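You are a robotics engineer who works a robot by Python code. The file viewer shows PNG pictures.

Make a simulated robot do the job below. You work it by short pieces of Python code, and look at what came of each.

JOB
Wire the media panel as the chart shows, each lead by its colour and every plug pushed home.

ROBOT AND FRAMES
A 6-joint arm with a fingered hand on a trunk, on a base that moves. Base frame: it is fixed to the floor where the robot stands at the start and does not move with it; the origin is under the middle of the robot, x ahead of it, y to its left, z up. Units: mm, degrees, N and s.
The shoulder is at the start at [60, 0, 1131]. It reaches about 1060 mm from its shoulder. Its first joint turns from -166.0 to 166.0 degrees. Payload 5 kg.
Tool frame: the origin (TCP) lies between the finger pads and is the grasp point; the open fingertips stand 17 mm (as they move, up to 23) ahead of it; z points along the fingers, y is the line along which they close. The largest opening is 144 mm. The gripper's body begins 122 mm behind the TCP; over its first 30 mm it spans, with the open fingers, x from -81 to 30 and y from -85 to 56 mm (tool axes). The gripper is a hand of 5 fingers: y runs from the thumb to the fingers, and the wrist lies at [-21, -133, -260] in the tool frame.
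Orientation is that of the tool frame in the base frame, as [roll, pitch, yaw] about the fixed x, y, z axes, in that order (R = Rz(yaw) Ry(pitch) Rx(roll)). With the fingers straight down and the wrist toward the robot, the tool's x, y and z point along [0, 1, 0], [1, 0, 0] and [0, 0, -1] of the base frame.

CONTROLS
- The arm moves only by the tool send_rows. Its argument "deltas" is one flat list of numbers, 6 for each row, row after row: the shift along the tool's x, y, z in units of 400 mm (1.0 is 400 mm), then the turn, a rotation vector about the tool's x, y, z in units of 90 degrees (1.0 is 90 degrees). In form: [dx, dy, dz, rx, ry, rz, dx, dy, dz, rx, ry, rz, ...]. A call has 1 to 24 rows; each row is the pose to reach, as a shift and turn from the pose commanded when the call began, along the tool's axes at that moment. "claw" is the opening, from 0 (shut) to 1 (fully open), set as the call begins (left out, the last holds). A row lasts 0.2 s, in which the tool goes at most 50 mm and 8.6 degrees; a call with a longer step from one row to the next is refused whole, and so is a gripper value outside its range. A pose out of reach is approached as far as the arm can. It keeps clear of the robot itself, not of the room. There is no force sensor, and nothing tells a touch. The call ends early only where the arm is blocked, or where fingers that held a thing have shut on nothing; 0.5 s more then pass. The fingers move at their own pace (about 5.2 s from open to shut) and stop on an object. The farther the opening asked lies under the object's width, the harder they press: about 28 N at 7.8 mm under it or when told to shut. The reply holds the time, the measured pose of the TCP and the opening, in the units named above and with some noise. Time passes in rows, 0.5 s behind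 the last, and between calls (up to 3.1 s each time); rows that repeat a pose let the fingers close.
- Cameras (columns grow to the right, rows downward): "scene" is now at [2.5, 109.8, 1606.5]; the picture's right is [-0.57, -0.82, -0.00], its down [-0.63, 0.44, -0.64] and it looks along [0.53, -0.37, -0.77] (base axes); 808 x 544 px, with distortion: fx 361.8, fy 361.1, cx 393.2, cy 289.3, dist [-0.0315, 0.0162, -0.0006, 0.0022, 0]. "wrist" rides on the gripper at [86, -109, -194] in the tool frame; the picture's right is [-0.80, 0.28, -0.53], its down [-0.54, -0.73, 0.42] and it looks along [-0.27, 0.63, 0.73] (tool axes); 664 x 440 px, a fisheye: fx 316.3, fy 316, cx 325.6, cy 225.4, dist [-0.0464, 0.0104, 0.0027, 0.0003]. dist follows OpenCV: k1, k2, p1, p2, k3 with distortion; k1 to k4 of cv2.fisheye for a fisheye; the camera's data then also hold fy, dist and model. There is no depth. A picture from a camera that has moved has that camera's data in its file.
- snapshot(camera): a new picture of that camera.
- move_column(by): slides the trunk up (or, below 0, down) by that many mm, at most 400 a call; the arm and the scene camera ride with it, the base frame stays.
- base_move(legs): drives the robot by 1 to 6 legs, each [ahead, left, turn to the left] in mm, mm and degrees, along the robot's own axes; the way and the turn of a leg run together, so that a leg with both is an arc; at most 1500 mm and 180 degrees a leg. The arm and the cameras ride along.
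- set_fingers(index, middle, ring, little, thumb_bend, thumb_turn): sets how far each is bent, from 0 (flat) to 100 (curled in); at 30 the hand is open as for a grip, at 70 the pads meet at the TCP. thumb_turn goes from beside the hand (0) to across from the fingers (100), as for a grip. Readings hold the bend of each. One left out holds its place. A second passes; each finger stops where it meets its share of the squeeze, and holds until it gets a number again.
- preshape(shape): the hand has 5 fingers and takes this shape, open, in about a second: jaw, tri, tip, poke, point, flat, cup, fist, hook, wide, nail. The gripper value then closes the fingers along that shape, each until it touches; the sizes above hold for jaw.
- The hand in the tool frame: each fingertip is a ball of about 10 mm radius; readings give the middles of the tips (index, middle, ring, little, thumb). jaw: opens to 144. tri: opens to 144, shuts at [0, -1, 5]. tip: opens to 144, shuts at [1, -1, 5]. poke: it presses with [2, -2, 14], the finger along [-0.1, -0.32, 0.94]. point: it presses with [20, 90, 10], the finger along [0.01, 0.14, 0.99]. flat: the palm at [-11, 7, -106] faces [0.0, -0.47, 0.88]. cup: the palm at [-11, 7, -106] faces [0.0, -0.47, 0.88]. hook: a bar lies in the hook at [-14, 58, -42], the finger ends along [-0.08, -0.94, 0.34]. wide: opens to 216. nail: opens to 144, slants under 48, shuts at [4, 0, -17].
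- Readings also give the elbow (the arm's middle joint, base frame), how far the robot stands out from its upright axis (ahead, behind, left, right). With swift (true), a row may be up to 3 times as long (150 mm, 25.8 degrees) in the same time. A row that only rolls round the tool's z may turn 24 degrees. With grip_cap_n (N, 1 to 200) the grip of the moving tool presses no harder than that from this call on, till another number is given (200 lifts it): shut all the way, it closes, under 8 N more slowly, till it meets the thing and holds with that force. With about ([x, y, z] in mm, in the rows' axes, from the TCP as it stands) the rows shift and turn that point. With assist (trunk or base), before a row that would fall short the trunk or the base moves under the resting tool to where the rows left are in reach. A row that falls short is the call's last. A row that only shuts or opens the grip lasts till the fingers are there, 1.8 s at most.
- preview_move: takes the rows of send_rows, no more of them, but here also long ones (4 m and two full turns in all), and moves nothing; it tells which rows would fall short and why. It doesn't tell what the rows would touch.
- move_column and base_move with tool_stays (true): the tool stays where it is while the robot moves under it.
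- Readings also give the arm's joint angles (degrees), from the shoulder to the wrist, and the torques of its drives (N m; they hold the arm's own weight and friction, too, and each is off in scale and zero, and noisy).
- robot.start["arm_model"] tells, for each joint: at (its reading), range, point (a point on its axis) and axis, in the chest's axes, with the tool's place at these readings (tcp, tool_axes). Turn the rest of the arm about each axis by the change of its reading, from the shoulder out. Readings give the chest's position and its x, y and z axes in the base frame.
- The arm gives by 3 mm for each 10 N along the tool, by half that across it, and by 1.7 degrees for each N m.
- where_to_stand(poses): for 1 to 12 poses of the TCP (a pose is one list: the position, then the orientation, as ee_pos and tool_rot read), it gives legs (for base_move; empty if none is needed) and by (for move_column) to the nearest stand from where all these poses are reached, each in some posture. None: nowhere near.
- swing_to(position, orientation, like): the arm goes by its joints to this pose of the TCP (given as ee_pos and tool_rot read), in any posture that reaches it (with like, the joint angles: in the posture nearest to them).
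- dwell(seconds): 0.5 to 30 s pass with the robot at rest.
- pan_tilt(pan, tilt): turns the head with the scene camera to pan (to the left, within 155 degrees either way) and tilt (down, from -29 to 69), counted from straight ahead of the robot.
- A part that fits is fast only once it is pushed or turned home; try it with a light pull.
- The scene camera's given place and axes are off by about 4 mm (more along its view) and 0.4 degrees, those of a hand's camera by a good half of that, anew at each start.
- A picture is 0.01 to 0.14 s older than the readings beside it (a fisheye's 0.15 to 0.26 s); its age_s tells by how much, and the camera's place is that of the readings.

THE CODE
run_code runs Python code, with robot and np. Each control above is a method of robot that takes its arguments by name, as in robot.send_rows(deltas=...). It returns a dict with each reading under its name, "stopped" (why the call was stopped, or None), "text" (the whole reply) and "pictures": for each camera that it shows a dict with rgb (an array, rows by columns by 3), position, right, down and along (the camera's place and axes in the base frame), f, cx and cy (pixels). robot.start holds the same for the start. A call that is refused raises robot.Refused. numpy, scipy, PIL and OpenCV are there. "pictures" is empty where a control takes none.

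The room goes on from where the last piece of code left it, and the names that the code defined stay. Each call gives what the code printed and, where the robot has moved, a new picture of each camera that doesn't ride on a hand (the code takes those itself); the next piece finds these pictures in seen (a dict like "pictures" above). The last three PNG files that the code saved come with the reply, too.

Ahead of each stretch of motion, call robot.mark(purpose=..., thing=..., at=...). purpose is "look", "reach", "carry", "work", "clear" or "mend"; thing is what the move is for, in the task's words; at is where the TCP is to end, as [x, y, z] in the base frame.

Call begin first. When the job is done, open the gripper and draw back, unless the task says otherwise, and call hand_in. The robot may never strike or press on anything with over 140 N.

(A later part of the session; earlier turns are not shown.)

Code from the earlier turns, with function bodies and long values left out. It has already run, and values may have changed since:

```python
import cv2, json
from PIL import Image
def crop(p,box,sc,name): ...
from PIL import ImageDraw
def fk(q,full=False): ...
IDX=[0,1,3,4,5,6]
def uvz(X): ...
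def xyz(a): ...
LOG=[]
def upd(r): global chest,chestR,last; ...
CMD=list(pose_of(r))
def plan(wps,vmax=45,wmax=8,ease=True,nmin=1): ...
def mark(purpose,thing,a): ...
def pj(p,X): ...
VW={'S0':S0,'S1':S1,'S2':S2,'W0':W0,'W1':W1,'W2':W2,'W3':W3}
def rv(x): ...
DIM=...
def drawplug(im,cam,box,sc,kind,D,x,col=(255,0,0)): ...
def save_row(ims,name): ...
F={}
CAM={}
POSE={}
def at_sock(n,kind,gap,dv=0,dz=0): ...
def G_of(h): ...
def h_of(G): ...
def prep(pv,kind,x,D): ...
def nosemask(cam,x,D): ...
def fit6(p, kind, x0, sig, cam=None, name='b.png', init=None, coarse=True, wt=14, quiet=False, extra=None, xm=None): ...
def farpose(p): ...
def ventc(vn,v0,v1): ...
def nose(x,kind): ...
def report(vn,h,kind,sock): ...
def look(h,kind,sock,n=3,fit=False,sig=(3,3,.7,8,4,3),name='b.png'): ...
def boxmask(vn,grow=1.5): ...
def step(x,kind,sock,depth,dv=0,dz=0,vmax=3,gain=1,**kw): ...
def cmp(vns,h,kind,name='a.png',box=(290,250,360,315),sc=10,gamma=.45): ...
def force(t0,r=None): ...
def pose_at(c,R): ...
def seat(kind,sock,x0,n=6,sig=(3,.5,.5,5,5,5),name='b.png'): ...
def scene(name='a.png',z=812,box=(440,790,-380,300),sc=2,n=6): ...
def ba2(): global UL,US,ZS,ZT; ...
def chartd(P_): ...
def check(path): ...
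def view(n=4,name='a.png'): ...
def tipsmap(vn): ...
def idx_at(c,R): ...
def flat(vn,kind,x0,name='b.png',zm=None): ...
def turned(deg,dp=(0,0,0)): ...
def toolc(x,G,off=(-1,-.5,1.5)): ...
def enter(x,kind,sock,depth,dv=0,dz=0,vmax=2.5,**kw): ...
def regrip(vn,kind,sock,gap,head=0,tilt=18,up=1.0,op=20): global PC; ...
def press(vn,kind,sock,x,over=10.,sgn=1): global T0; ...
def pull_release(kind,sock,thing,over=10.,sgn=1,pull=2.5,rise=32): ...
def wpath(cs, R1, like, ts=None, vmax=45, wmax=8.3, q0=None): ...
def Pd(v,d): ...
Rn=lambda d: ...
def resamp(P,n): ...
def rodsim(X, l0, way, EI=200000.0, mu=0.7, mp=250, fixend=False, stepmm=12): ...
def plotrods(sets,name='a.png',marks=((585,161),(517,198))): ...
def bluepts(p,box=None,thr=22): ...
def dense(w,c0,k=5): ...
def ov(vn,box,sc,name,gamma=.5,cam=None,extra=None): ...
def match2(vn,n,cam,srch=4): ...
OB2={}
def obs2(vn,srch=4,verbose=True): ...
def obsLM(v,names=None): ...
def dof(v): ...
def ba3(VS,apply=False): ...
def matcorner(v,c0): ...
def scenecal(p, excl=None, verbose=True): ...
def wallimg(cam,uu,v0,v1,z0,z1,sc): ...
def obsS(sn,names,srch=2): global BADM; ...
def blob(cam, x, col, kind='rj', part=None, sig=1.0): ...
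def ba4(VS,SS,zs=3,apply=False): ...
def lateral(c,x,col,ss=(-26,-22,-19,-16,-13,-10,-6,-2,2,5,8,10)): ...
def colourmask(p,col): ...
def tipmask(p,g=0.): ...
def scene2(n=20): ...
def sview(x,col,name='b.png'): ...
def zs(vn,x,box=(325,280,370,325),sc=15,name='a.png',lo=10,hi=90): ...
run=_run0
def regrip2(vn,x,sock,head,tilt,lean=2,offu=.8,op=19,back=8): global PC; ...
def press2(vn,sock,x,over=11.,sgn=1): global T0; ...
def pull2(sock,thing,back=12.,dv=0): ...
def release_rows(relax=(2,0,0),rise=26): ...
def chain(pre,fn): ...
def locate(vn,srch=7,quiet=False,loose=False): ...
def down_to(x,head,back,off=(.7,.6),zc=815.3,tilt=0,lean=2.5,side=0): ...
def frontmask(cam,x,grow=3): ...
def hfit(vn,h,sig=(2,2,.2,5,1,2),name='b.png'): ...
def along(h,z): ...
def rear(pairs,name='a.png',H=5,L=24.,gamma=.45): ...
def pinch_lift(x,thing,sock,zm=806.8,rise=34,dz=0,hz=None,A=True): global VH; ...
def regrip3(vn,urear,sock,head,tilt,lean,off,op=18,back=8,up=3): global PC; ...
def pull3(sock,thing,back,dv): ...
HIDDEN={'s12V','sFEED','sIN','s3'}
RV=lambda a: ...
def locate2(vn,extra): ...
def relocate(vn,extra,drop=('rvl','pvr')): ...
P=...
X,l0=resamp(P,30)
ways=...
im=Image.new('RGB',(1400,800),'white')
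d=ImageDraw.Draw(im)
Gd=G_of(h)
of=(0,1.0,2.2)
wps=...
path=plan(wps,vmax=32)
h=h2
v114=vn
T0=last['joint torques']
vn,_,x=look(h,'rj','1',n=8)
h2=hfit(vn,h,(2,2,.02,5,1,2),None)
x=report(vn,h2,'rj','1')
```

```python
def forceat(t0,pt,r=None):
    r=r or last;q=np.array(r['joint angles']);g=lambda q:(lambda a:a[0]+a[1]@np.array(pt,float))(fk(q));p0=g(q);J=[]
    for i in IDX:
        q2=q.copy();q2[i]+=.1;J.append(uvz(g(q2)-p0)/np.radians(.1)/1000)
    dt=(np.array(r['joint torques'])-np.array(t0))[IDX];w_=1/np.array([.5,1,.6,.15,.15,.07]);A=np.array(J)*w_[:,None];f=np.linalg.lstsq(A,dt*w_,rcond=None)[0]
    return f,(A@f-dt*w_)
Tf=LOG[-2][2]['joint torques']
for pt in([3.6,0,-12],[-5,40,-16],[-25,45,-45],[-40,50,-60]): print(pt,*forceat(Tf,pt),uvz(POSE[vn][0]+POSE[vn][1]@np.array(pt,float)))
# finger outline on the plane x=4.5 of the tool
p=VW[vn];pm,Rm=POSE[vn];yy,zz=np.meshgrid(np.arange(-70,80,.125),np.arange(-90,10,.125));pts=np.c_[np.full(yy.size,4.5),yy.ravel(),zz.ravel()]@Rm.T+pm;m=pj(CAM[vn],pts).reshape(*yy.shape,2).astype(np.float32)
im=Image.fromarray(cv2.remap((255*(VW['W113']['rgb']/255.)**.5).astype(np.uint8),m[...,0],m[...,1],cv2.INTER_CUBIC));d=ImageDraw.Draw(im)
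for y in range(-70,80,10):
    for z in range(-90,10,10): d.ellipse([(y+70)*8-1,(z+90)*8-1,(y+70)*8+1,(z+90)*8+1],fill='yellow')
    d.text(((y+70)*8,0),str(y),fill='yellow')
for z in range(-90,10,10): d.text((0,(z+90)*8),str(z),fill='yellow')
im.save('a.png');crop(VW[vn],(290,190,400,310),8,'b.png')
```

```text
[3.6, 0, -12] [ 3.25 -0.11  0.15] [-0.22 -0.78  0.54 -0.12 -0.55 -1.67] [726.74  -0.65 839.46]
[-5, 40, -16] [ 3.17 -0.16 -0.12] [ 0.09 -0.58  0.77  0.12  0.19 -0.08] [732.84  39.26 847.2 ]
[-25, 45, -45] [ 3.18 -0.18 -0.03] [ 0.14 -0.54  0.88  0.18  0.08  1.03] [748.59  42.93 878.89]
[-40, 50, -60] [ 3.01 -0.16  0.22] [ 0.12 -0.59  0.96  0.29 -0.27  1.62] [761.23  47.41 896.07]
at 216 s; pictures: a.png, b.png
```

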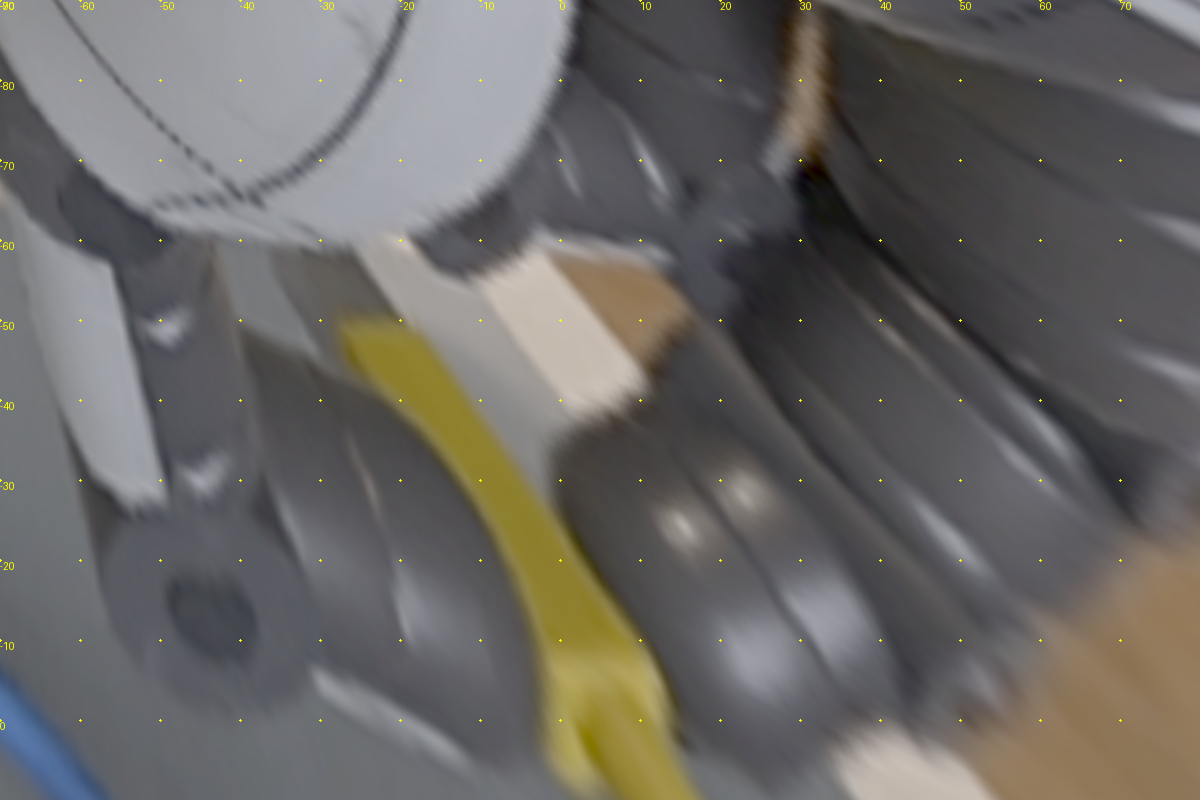

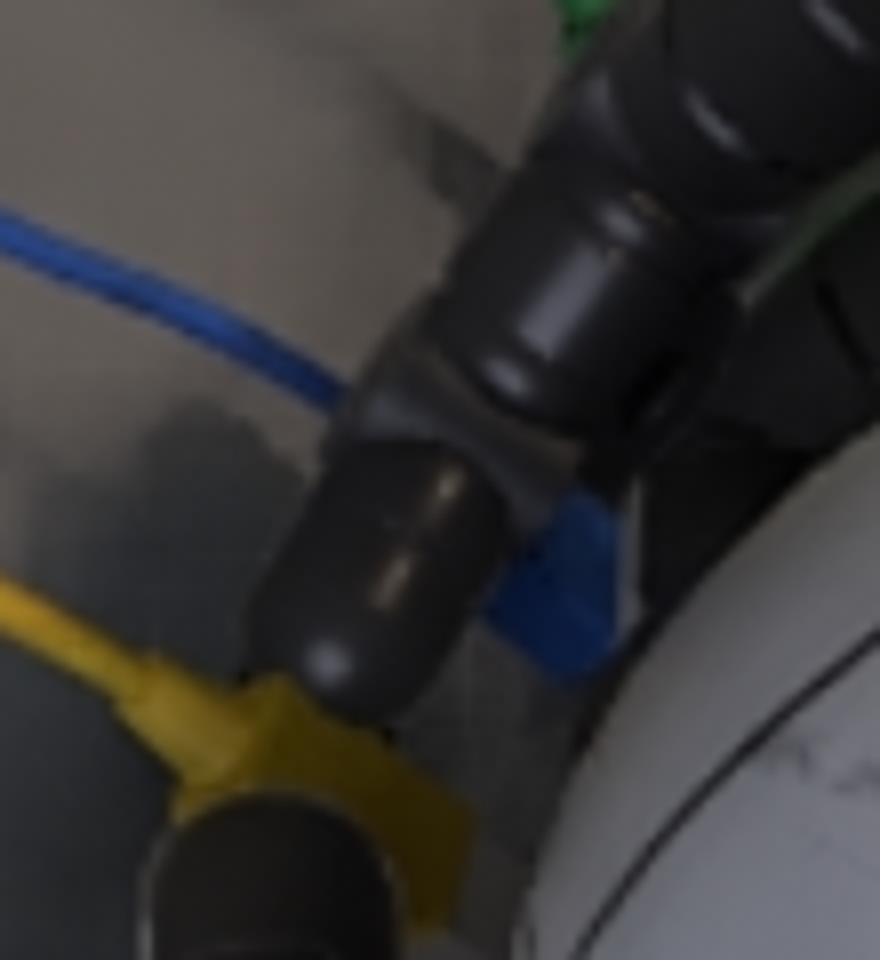

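```python
print({k:np.round(F[k]['c'],1).tolist() for k in('T','E','PH','ON','fD','fFE','tT','wIN','w1','wNET','wOUT','wNT')})
def shift(va,vb,box):
    a,b=[cv2.GaussianBlur(np.log(VW[v]['rgb'].astype(np.float32).mean(2)+5),(0,0),.7) for v in(va,vb)];x0,y0,x1,y1=box
    w=np.array([[1,0,x0],[0,1,y0]],np.float32);cc,w=cv2.findTransformECC(a[y0:y1,x0:x1],b,w,cv2.MOTION_TRANSLATION,(3,100,1e-5),None,1);return (w[:,2]-[x0,y0]).round(2),round(cc,2)
for nm,bx in(('index tip',(325,255,345,275)),('index mid',(347,215,375,240)),('index prox',(372,178,400,210)),('thumb',(312,296,335,325)),('thenar',(370,270,410,300)),('curled',(372,240,392,255))): print(nm,shift('W114','W115',bx),shift('W100','W101',bx),shift('W64','W67',bx))
ims=[np.array(Image.fromarray((255*np.clip(VW[v]['rgb']/110.,0,1)**.6).astype(np.uint8)).crop((315,195,420,310)).resize((735,805),Image.BICUBIC)) for v in('W114','W115')];save_row(ims,'a.png')
print(VW['W114']['tips'],VW['W115']['tips'])
for i in range(-14,0): print(uvz(LOG[i][0]).round(1),LOG[i][2]['joint torques'])
c=scene2();im=Image.fromarray((255*(c['rgb']/255.)**.5).astype(np.uint8));box=(295,290,440,345);im=im.crop(box).resize((1450,550),Image.BICUBIC)
for s in('FEED','PHONE','IN','3'): drawplug(im,c,np.array(box),10,'rj',DIM['rj'],at_sock(s,'rj',.5-12.5))
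drawplug(im,c,np.array(box),10,'rj',DIM['rj'],x);im.save('b.png')
```

```text
{'T': [784.7, -60.2, 871.5], 'E': [784.8, -83.1, 871.4], 'PH': [785.0, 143.5, 871.5], 'ON': [785.0, 116.5, 871.4], 'fD': [785.0, 189.5, 871.4], 'fFE': [785.2, 224.1, 871.4], 'tT': [785.1, -206.0, 871.4], 'wIN': [759.3, 40.4, 860.0], 'w1': [759.3, -3.4, 859.9], 'wNET': [759.2, 122.2, 860.1], 'wOUT': [759.3, 208.5, 860.2], 'wNT': [759.3, -219.3, 859.9]}
index tip (array([-0.08,  0.22]), 1.0) (array([0.59, 0.42]), 0.99) (array([0.47, 0.26]), 0.98)
index mid (array([-0.1 ,  0.09]), 1.0) (array([1.02, 0.61]), 0.99) (array([0.53, 0.39]), 1.0)
index prox (array([0.13, 0.21]), 0.97) (array([0.67, 0.56]), 0.98) (array([0.37, 0.34]), 0.99)
thumb (array([0.03, 0.05]), 1.0) (array([0.55, 0.04]), 0.99) (array([ 0.63, -0.09]), 0.97)
thenar (array([ 0.06, -0.05]), 1.0) (array([ 0.01, -0.03]), 1.0) (array([0.05, 0.07]), 1.0)
curled (array([-0.26,  0.17]), 0.99) (array([-0.25,  0.14]), 0.97) (array([-0.11,  0.37]), 0.98)
[[  4.4  14.4 -16. ]
 [-12.2  -4.  -82.4]
 [-36.4  -6.8 -91.3]
 [-51.8  -8.5 -99.9]
 [  3.1 -17.  -18.3]] [[  4.7  13.1 -16.3]
 [-11.8  -3.3 -83.1]
 [-36.4  -6.8 -91.3]
 [-51.8  -8.5 -99.9]
 [  3.1 -17.  -18.3]]
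[732.9 125.3 830.3] [-0.89, -34.44, -0.16, -14.34, 1.65, -0.32, -0.08]
[738.3 125.3 829.9] [-1.41, -34.67, 0.16, -15.66, 2.06, 0.12, -0.25]
[752.1 124.1 832.1] [-0.31, -34.48, -0.17, -19.1, 2.41, 0.54, -0.4]
[731.9 123.5 827.4] [-1.32, -30.49, 0.33, -14.04, 1.16, -0.84, 0.03]
[734.2 123.6 827.2] [-1.01, -31.37, 0.28, -14.23, 1.49, -0.7, -0.08]
[749.8 122.7 827.2] [2.79, -37.6, 0.2, -26.47, 3.68, 2.84, -1.06]
[735.3 123.6 827.2] [-2.17, -30.8, 0.24, -13.11, 1.05, -1.37, 0.11]
[728.3 123.6 853.2] [-1.27, -29.76, 0.19, -14.12, 1.26, -0.77, 0.01]
[514.6 196.5 825.5] [-0.83, -29.67, 0.11, -10.93, 0.7, -1.31, -0.03]
[515.1 199.7 798.5] [-1.01, -26.33, 0.3, -9.07, -0.23, -0.66, -0.05]
[515.1 199.7 799. ] [-1.33, -27.39, 0.02, -10.12, 0.3, -0.69, -0.18]
[515.1 199.7 833. ] [-0.7, -29.26, 0.24, -11.43, 0.74, -1.4, -0.02]
[724.9   0.3 830.2] [-1.18, -33.76, 0.52, -13.4, 1.45, -0.46, -0.12]
[733.8   0.7 829. ] [-0.92, -34.0, 0.12, -15.37, 1.92, 0.28, -0.15]
at 216 s; pictures: a.png, b.png
```

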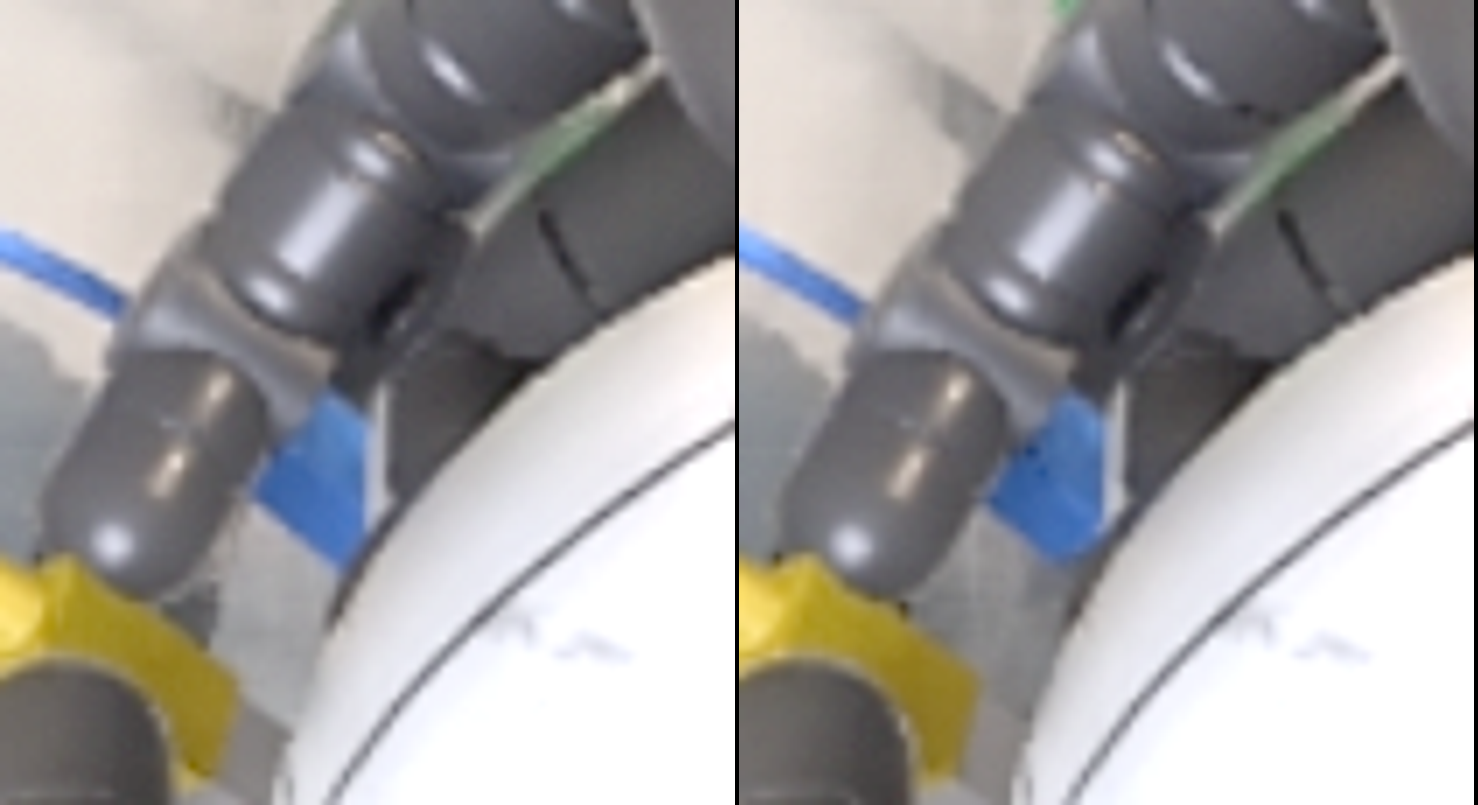

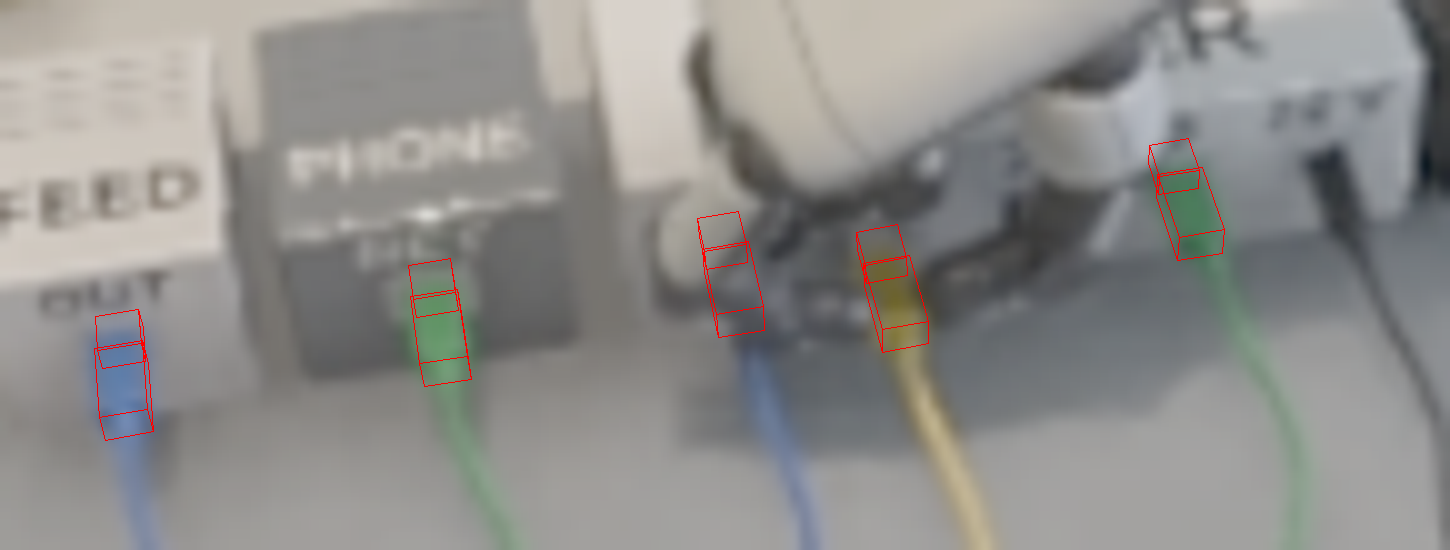

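```python
h=h2;T0=Tf
def about(pt,rot,d,base=None):
    p0,R0=base or CMD;c=p0+R0@pt;R1=rv(xyz(rot))@R0;return c+xyz(d)-R1@pt,R1
g=G_of(h)[0]
run([about(g,(3,0,0),(-.6,-.5,0)),about(g,(5,0,0),(0,-.9,0))],hold=2);print('F',force(T0))
vn,_,x=look(h,'rj','1',n=8);print([k[1] for k in OB2 if k[0]==vn]);h2=hfit(vn,h,(2,2,.02,5,1,2),None);x=report(vn,h2,'rj','1');sview(x,'y');zs(vn,x,box=(310,262,365,322),sc=12,lo=10,hi=120)
```

```text
t 216.6 uvz [736.1   1.4 828.5] err [ 2.3  0.5 -0.8] rot err [-0.25 -0.03  0.04] grip 8.3 tips [4.8, 13.2, -15.9] [2.8, -16.6, -16.7]
   q [13.5, 49.6, 0.0, 85.4, -106.4, -75.7, 61.7] tq [-1.23, -33.52, -0.1, -14.4, 1.62, -0.65, 0.01]
F [-0.1   0.11  1.47]
W116 cam-implied TCP - cmd [ 2.5  2.1 -1.5] rot [-0.43 -0.08  0.24]
W116  map pos [731.79   0.79 827.87] -cmd [-1.99 -0.03 -1.45] -read [-4.31 -0.57 -0.63 -0.27 -0.11  0.75] sd [0.39 0.19 0.32] n 5 med 0.07 ['mc']
  nose: depth -2.70 dv 0.57 dz -0.26 ang [0.88 0.59 4.49]
['T', 'E', 'wOUT', 'w3', 'mc']
fit [ -1.49   2.58  11.4  177.05  -6.81  -4.38] sd [0.24 0.24 0.02 1.18 0.88 1.75] rms 1.96
  nose: depth -2.97 dv -0.41 dz -0.33 ang [-0.55  0.64  4.16]
[[ 1.09  1.09  1.07 -0.11  0.21  0.4 ]
 [ 1.14  1.37  1.59 -1.06  0.07  0.64]]
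at 217 s; pictures: scene, b.png, a.png
```

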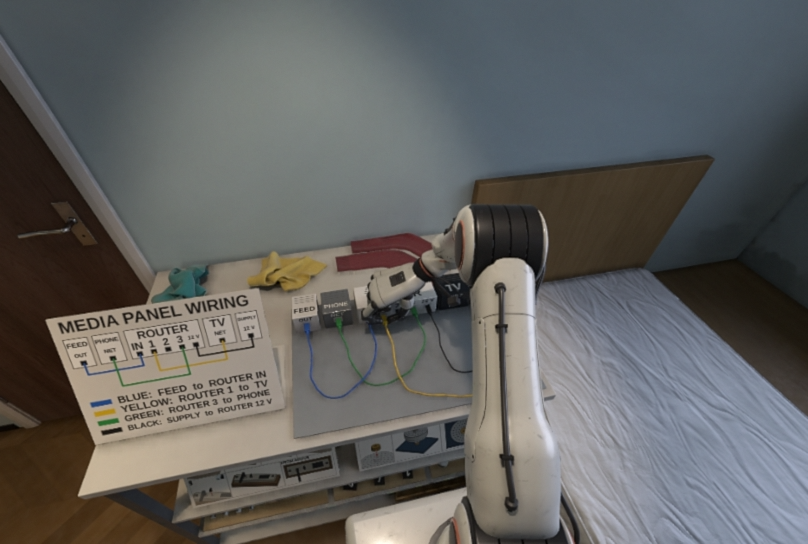

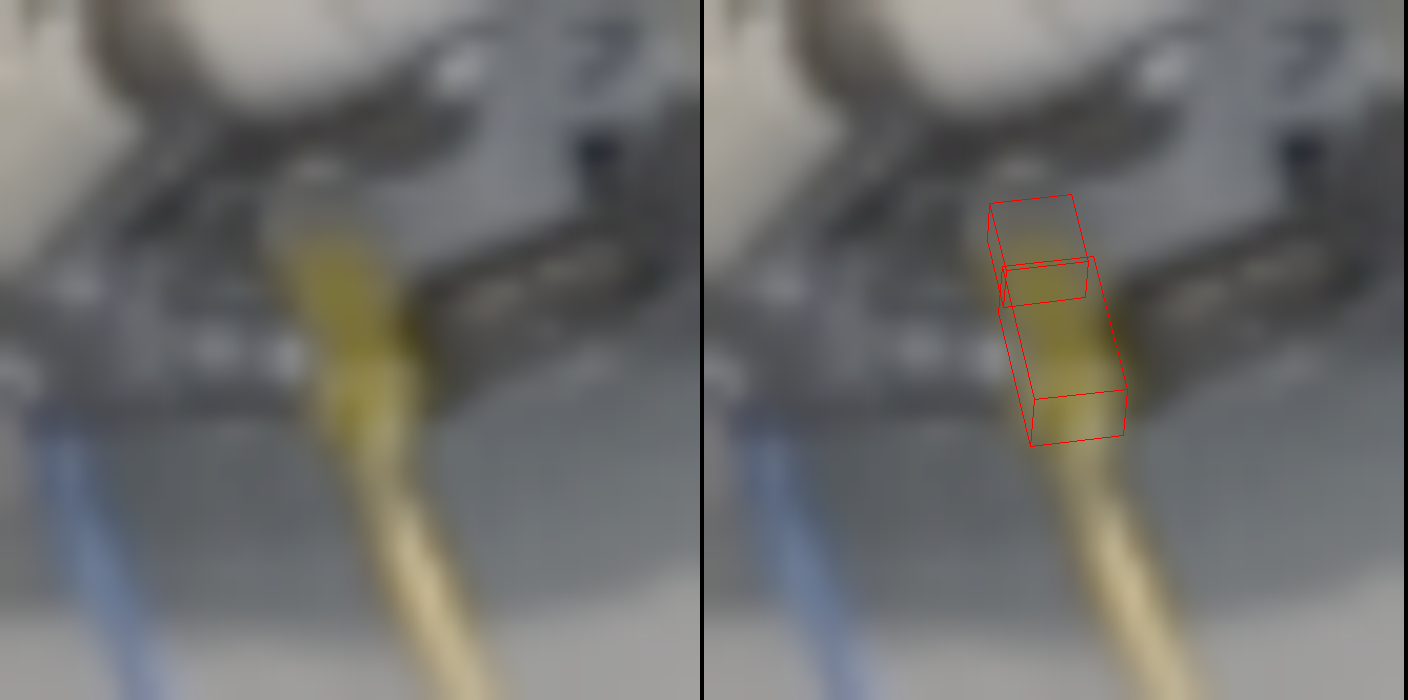

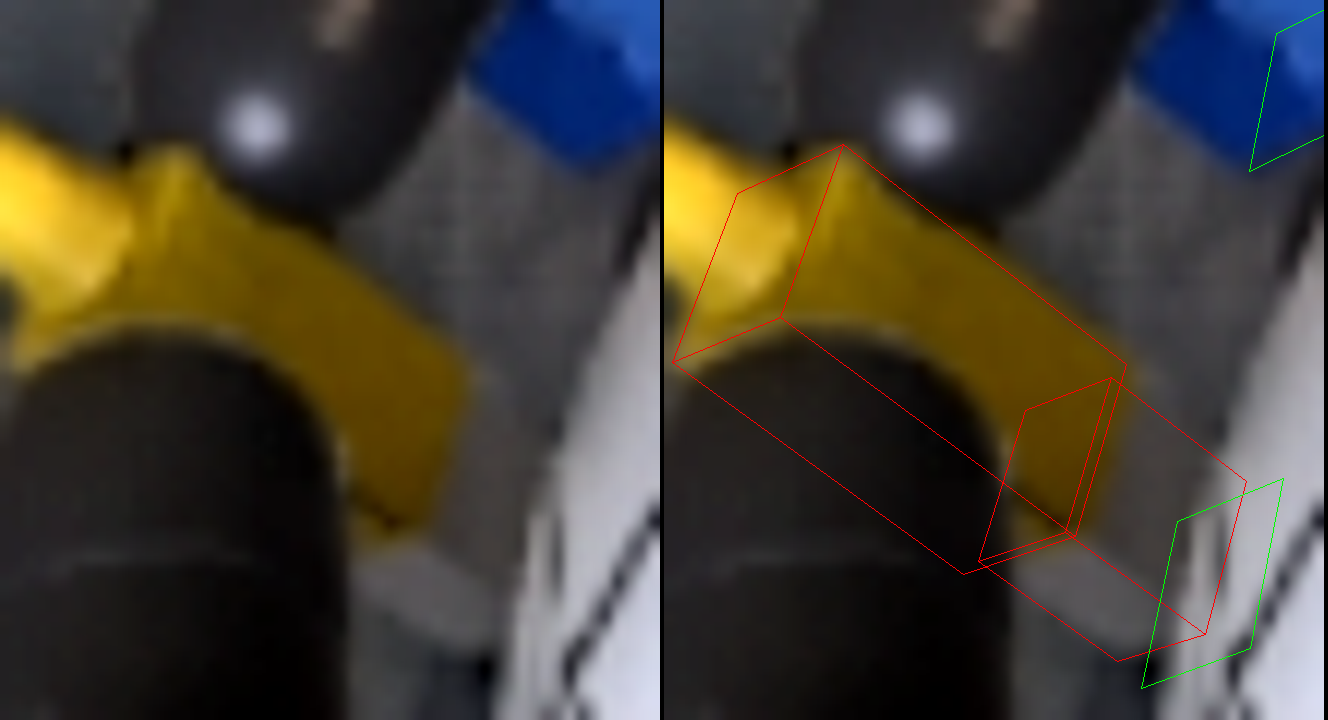

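```python
sv={k:v for k,v in OB2.items() if k[0]==vn}
for drop in([],['wOUT'],['mc']):
    OB2.update(sv)
    for n in drop: OB2.pop((vn,n))
    locate2(vn,[]);report(vn,h2,'rj','1')
OB2.update(sv);OB2.pop((vn,'wOUT'));locate2(vn,[])
for v in('W114','W115'): locate2(v,[])
rear([('W114','3'),('W115','3'),(vn,'3'),('W101','IN')],'c.png');rear([('W101','PHONE'),('W115','1'),(vn,'1'),('W63','FEED')],'a.png');crop(VW[vn],(0,0,664,440),2,'b.png')
```

```text
W116 L2 map pos [731.75   0.76 827.89] -cmd [-2.03 -0.06 -1.43] -read [-4.35 -0.6  -0.61 -0.28 -0.12  0.74] sd [0.42 0.2  0.34] res [[0.08, 0.07], [-0.01, -0.0], [0.03, 0.07], [-0.03, -0.18], [-0.83, -0.16]]
  nose: depth -3.01 dv -0.44 dz -0.30 ang [-0.55  0.65  4.15]
W116 L2 map pos [732.03   0.94 827.76] -cmd [-1.75  0.11 -1.55] -read [-4.07 -0.42 -0.74  0.04 -0.43  0.99] sd [0.64 0.37 0.34] res [[0.03, 0.09], [0.01, 0.02], [-0.0, -0.28], [-0.14, -0.03]]
  nose: depth -2.77 dv -0.22 dz -0.32 ang [-0.31  0.95  4.48]
W116 L2 map pos [731.66   0.75 828.  ] -cmd [-2.12 -0.07 -1.31] -read [-4.44 -0.6  -0.5  -0.31 -0.07  0.69] sd [0.8  0.25 0.74] res [[0.06, 0.09], [-0.02, 0.0], [-0.01, -0.14], [-0.06, -0.02]]
  nose: depth -3.10 dv -0.47 dz -0.20 ang [-0.61  0.6   4.13]
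W116 L2 map pos [732.03   0.94 827.76] -cmd [-1.75  0.11 -1.55] -read [-4.07 -0.42 -0.74  0.04 -0.43  0.99] sd [0.64 0.37 0.34] res [[0.03, 0.09], [0.01, 0.02], [-0.0, -0.28], [-0.14, -0.03]]
W114 L2 map pos [724.16  -1.55 829.23] -cmd [-0.75 -1.84 -0.97] -read [-3.1  -0.03 -1.07  0.31 -0.38  0.94] sd [0.72 0.34 0.43] res [[0.04, 0.12], [-0.01, 0.02], [0.0, -0.2], [-0.12, -0.03]]
W115 L2 map pos [732.16   0.5  827.99] -cmd [-1.62 -0.25 -1.02] -read [-1.94 -1.43 -0.11  0.22 -0.43  0.88] sd [0.61 0.33 0.35] res [[0.03, 0.08], [0.0, 0.03], [0.01, -0.27], [-0.13, -0.03]]
at 217 s; pictures: c.png, a.png, b.png
```

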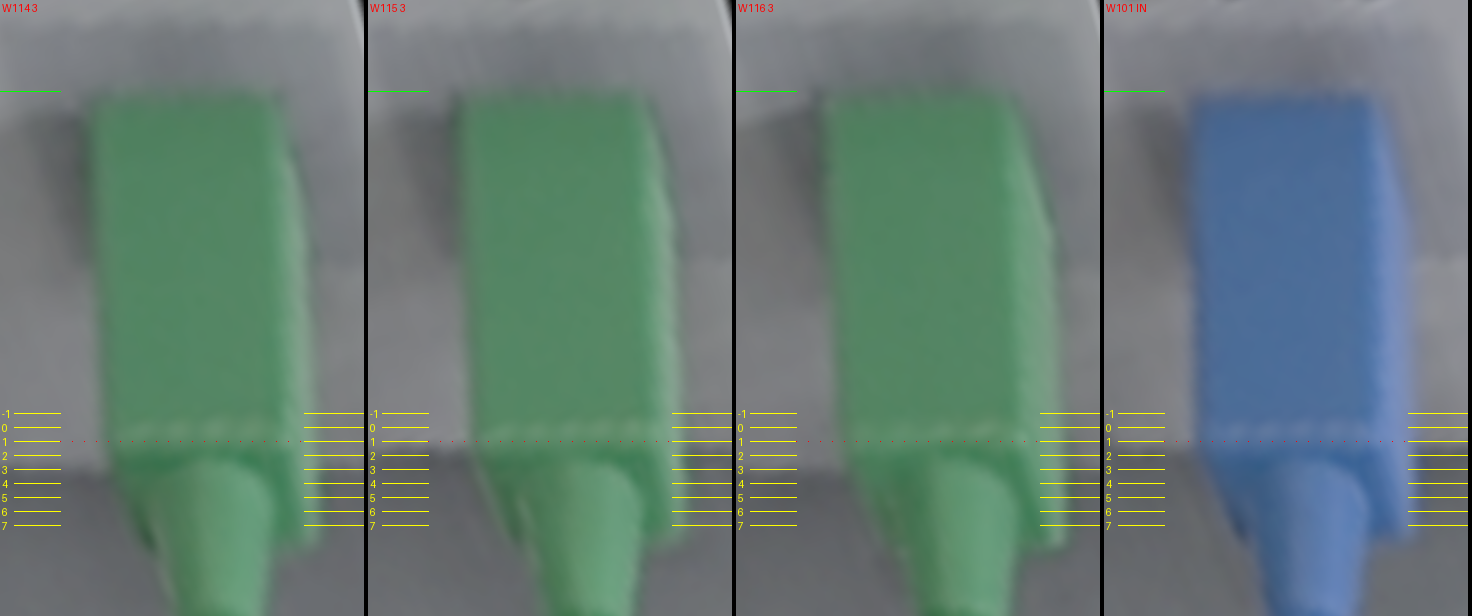

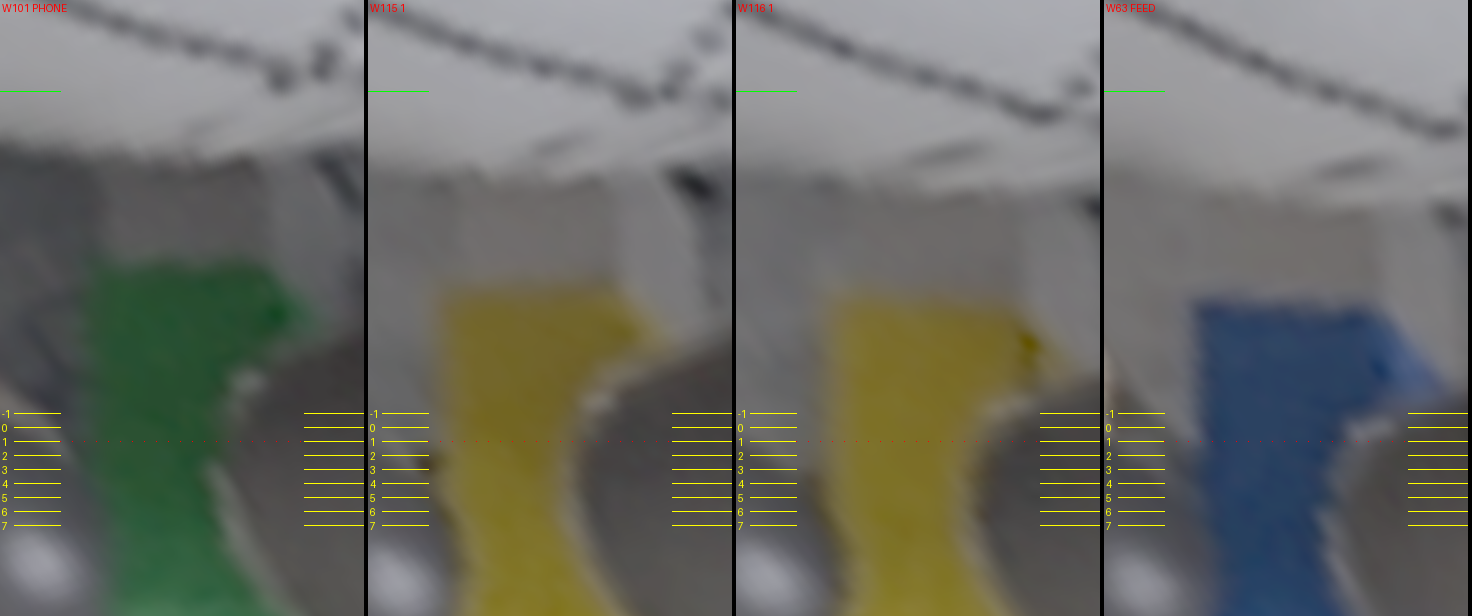

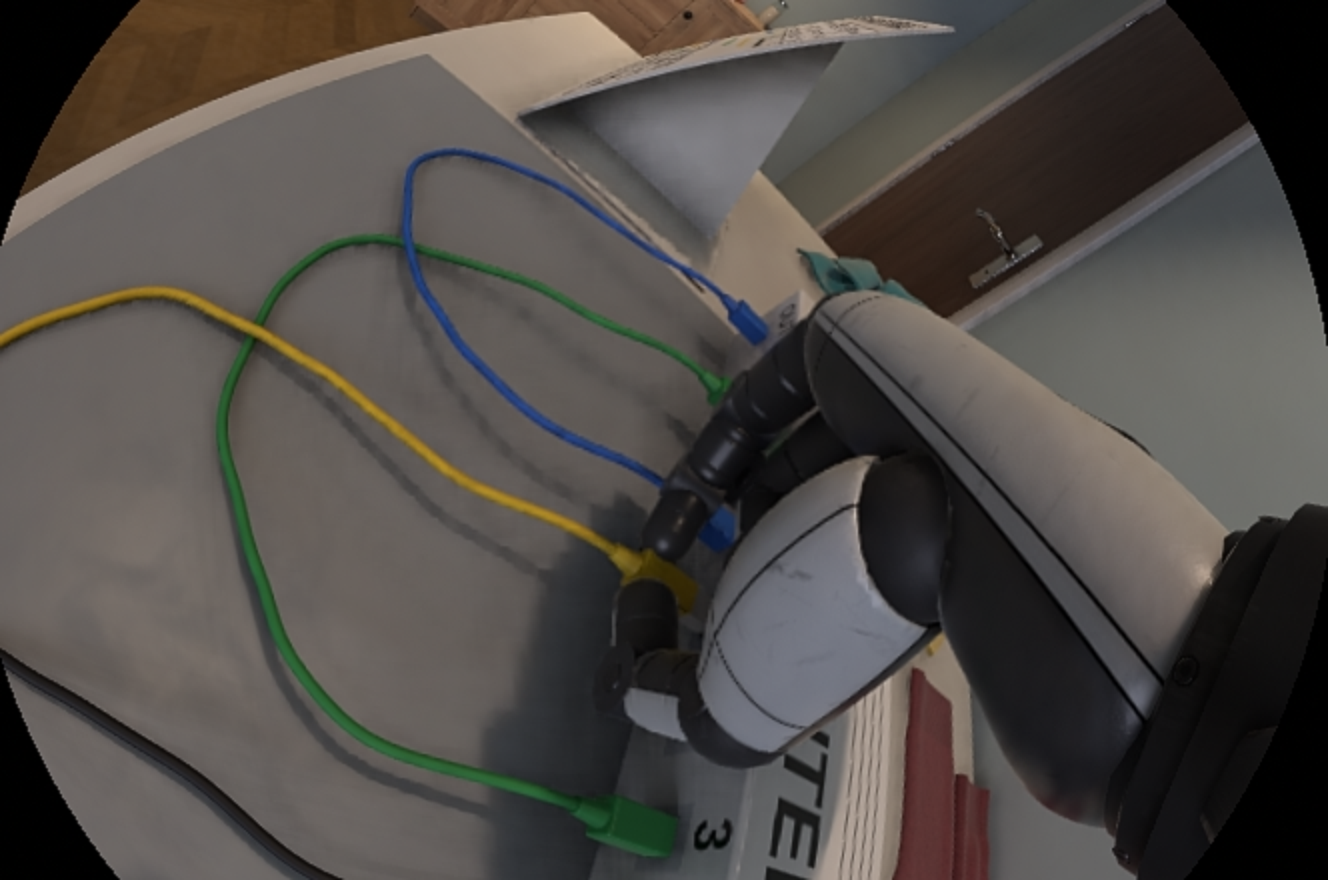

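```python
h=h2;T0=last['joint torques']
mark('work','yellow lead, left plug, into ROUTER 1',toolc(at_sock('1','rj',-9),G_of(h))[0])
run([(CMD[0]+xyz(d),CMD[1]) for d in((2,0,.6),(4.4,-.2,.6),(6.8,-.4,.6))],hold=2);print('F',force(T0))
for pt in([3.6,0,-12],[-5,40,-16],[-25,20,-45]): print(pt,*forceat(T0,pt))
HIDDEN.add('s1')
vn,_,x=look(h,'rj','1',n=8);h3=hfit(vn,h,(2,2,.02,5,1,2));x=report(vn,h3,'rj','1');zs(vn,x,box=(310,262,365,322),sc=12,lo=10,hi=120);rear([('W103','PHONE'),('W116','1'),(vn,'1'),('W66','FEED')],'c.png')
```

```text
t 218.0 uvz [739.7   0.7 829.2] err [-0.9  0.3 -0.7] rot err [-0.45 -0.03  0.21] grip 8.9 tips [5.8, 13.0, -17.1] [4.2, -17.3, -18.5]
   q [13.4, 50.1, 0.0, 84.3, -106.5, -76.1, 62.3] tq [-1.18, -35.5, 0.17, -16.01, 2.36, 0.63, -0.32]
F [ 5.37  0.12 -1.14]
[3.6, 0, -12] [ 5.92  0.1  -1.64] [ 0.08  1.26 -1.2   0.01 -0.15  0.64]
[-5, 40, -16] [ 5.25  0.11 -1.5 ] [ 0.43  1.42 -0.65  0.05  0.21  3.75]
[-25, 20, -45] [ 5.76  0.16 -1.03] [ 0.16  1.19 -0.96  0.4  -0.32  4.21]
W117 cam-implied TCP - cmd [-2.3  0.5 -1.6] rot [-0.56 -0.23  0.26]
W117  map pos [736.4    0.33 828.61] -cmd [-4.18 -0.09 -1.3 ] -read [-3.31 -0.38 -0.59 -0.05 -0.09  0.64] sd [0.36 0.19 0.3 ] n 5 med 0.07 ['mc']
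  nose: depth 1.65 dv -0.85 dz 0.41 ang [-0.48  0.62  4.19]
fit [ -0.81   2.15  11.4  176.2   -7.01  -5.2 ] sd [0.2  0.25 0.02 1.32 0.84 1.63] rms 2.09
  nose: depth 0.95 dv -0.78 dz 0.24 ang [-1.28  0.29  3.47]
at 218 s; pictures: scene, b.png, a.png, c.png
```

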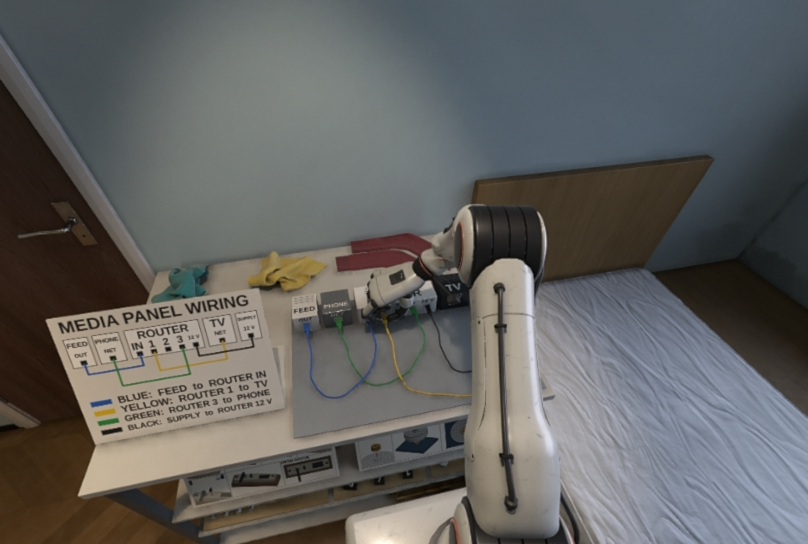

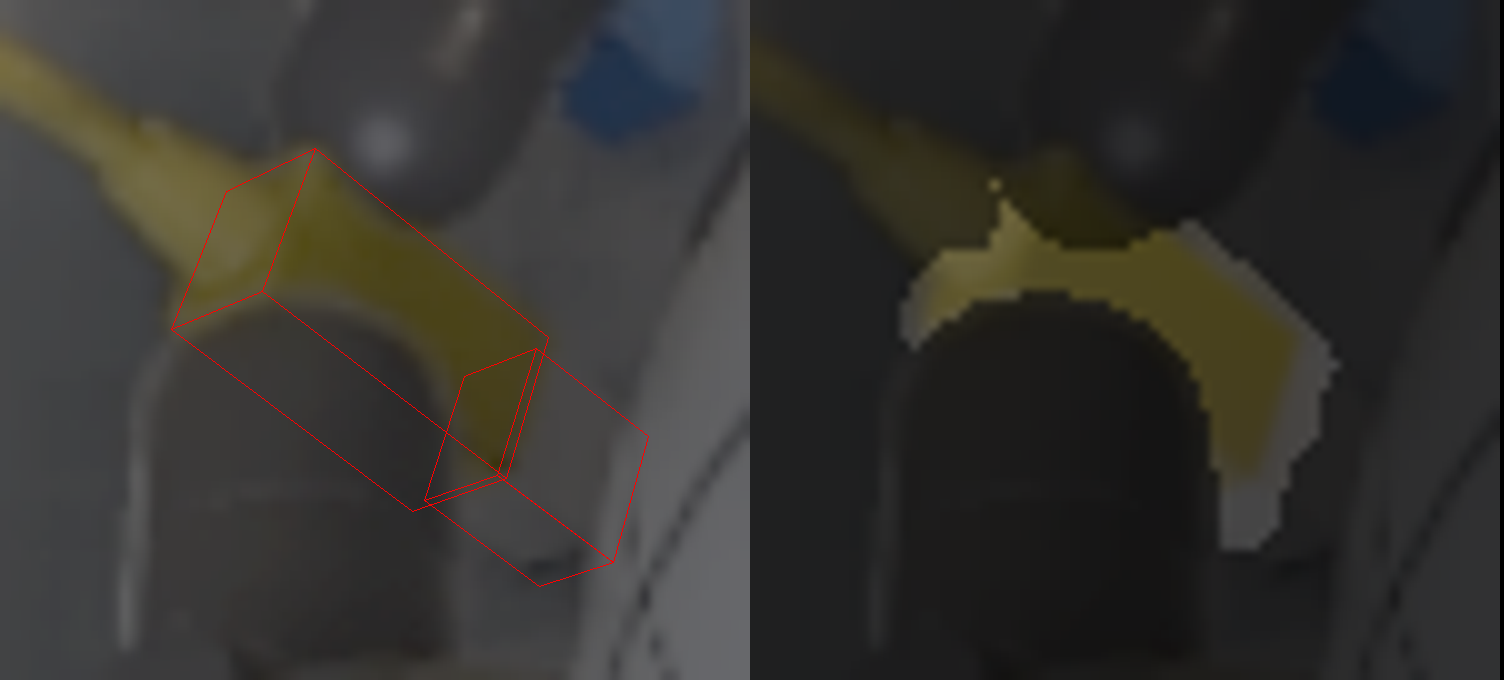

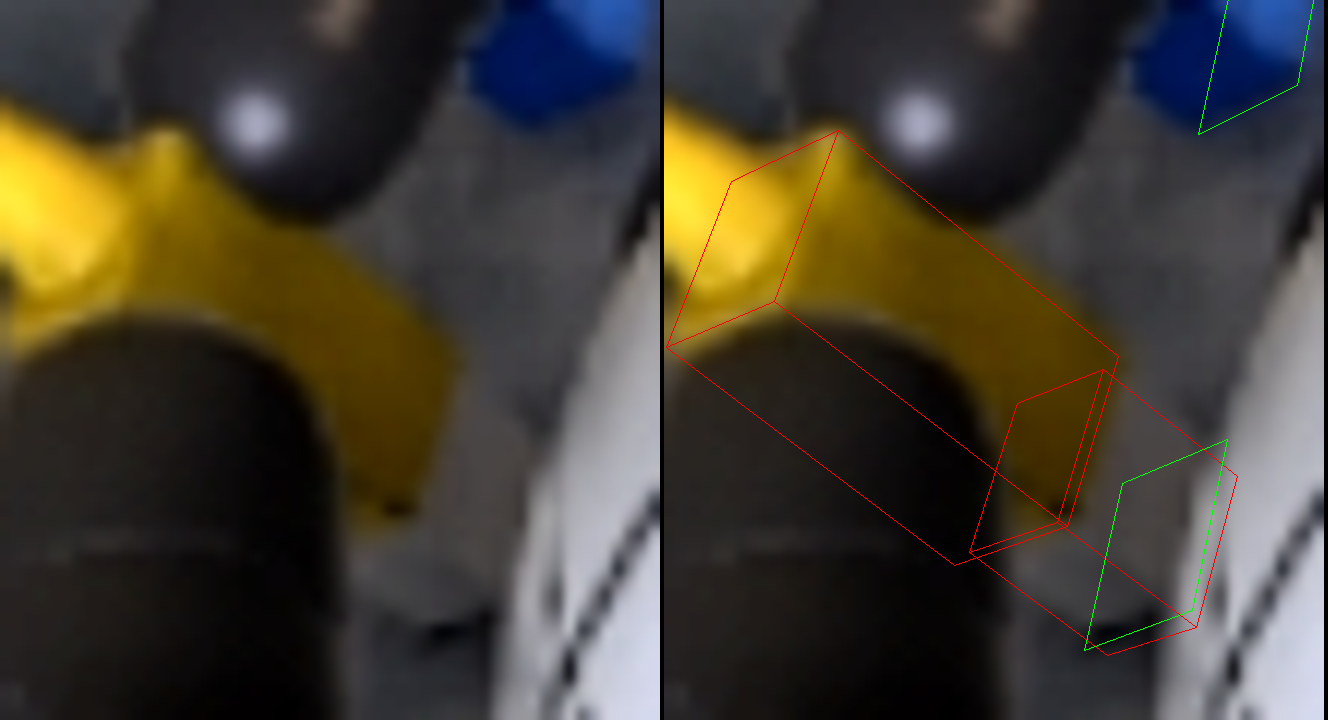

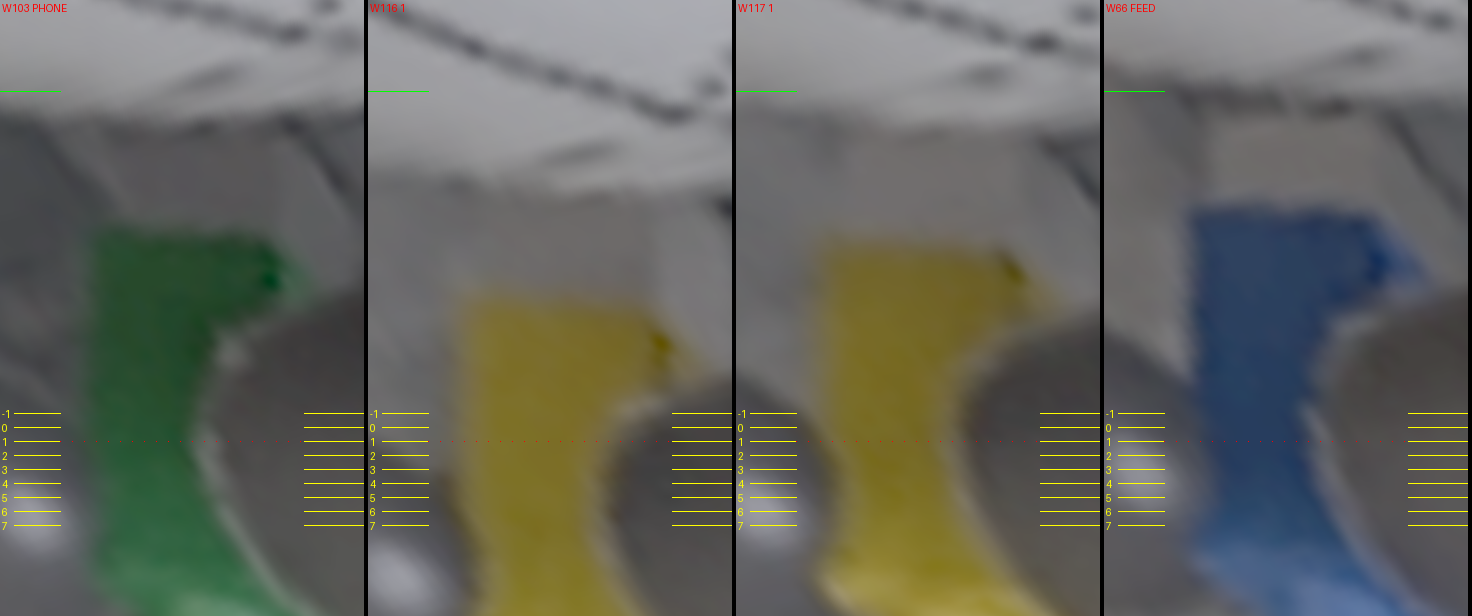

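```python
g=G_of(h3)[0]
run([about(g,(-1.5,0,0),(1.2,0,0)),about(g,(-2,0,0),(3,-.1,0))],hold=2);print('F',force(T0))
for pt in([3.6,0,-12],[-5,40,-16],[-25,20,-45]): print(pt,*forceat(T0,pt))
vn,_,x=look(h,'rj','1',n=8);h3=hfit(vn,h3,(2,2,.02,5,1,2));x=report(vn,h3,'rj','1');zs(vn,x,box=(310,262,365,322),sc=12,lo=10,hi=120);rear([('W103','PHONE'),('W117','1'),(vn,'1'),('W66','FEED')],'c.png')
```

```text
t 218.9 uvz [740.8  -0.5 831. ] err [-2.8 -0.4  1.2] rot err [ 0.26 -0.15  0.24] grip 9.2 tips [5.8, 13.0, -17.1] [5.7, -16.7, -18.8]
   q [12.9, 49.8, 0.0, 84.2, -107.9, -75.1, 62.8] tq [-1.11, -36.28, 0.08, -18.43, 3.19, 1.94, -0.56]
F [11.34  0.39 -2.56]
[3.6, 0, -12] [12.03  0.43 -2.92] [-0.16  1.08 -1.36 -0.19 -0.43  0.  ]
[-5, 40, -16] [10.84  0.42 -2.79] [ 0.64  1.44 -0.32  0.    0.62  6.23]
[-25, 20, -45] [11.99  0.49 -2.07] [ 0.13  1.08 -0.92  0.55 -0.22  7.09]
W118 cam-implied TCP - cmd [-3.   1.2 -1.8] rot [ 0.22 -0.22  0.42]
W118  map pos [737.63  -0.27 828.99] -cmd [-5.94 -0.21 -0.79] -read [-3.14  0.24 -2.01 -0.13  0.01  0.77] sd [0.34 0.17 0.3 ] n 5 med 0.05 ['mc']
  nose: depth 2.89 dv -1.11 dz 0.91 ang [-0.31  0.67  2.83]
fit [  0.11   1.89  11.4  175.78  -6.99  -5.58] sd [0.2  0.25 0.02 1.29 0.85 1.75] rms 2.01
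  nose: depth 1.27 dv -1.00 dz 0.63 ang [-1.54  0.33  1.78]
at 219 s; pictures: scene, b.png, a.png, c.png
```

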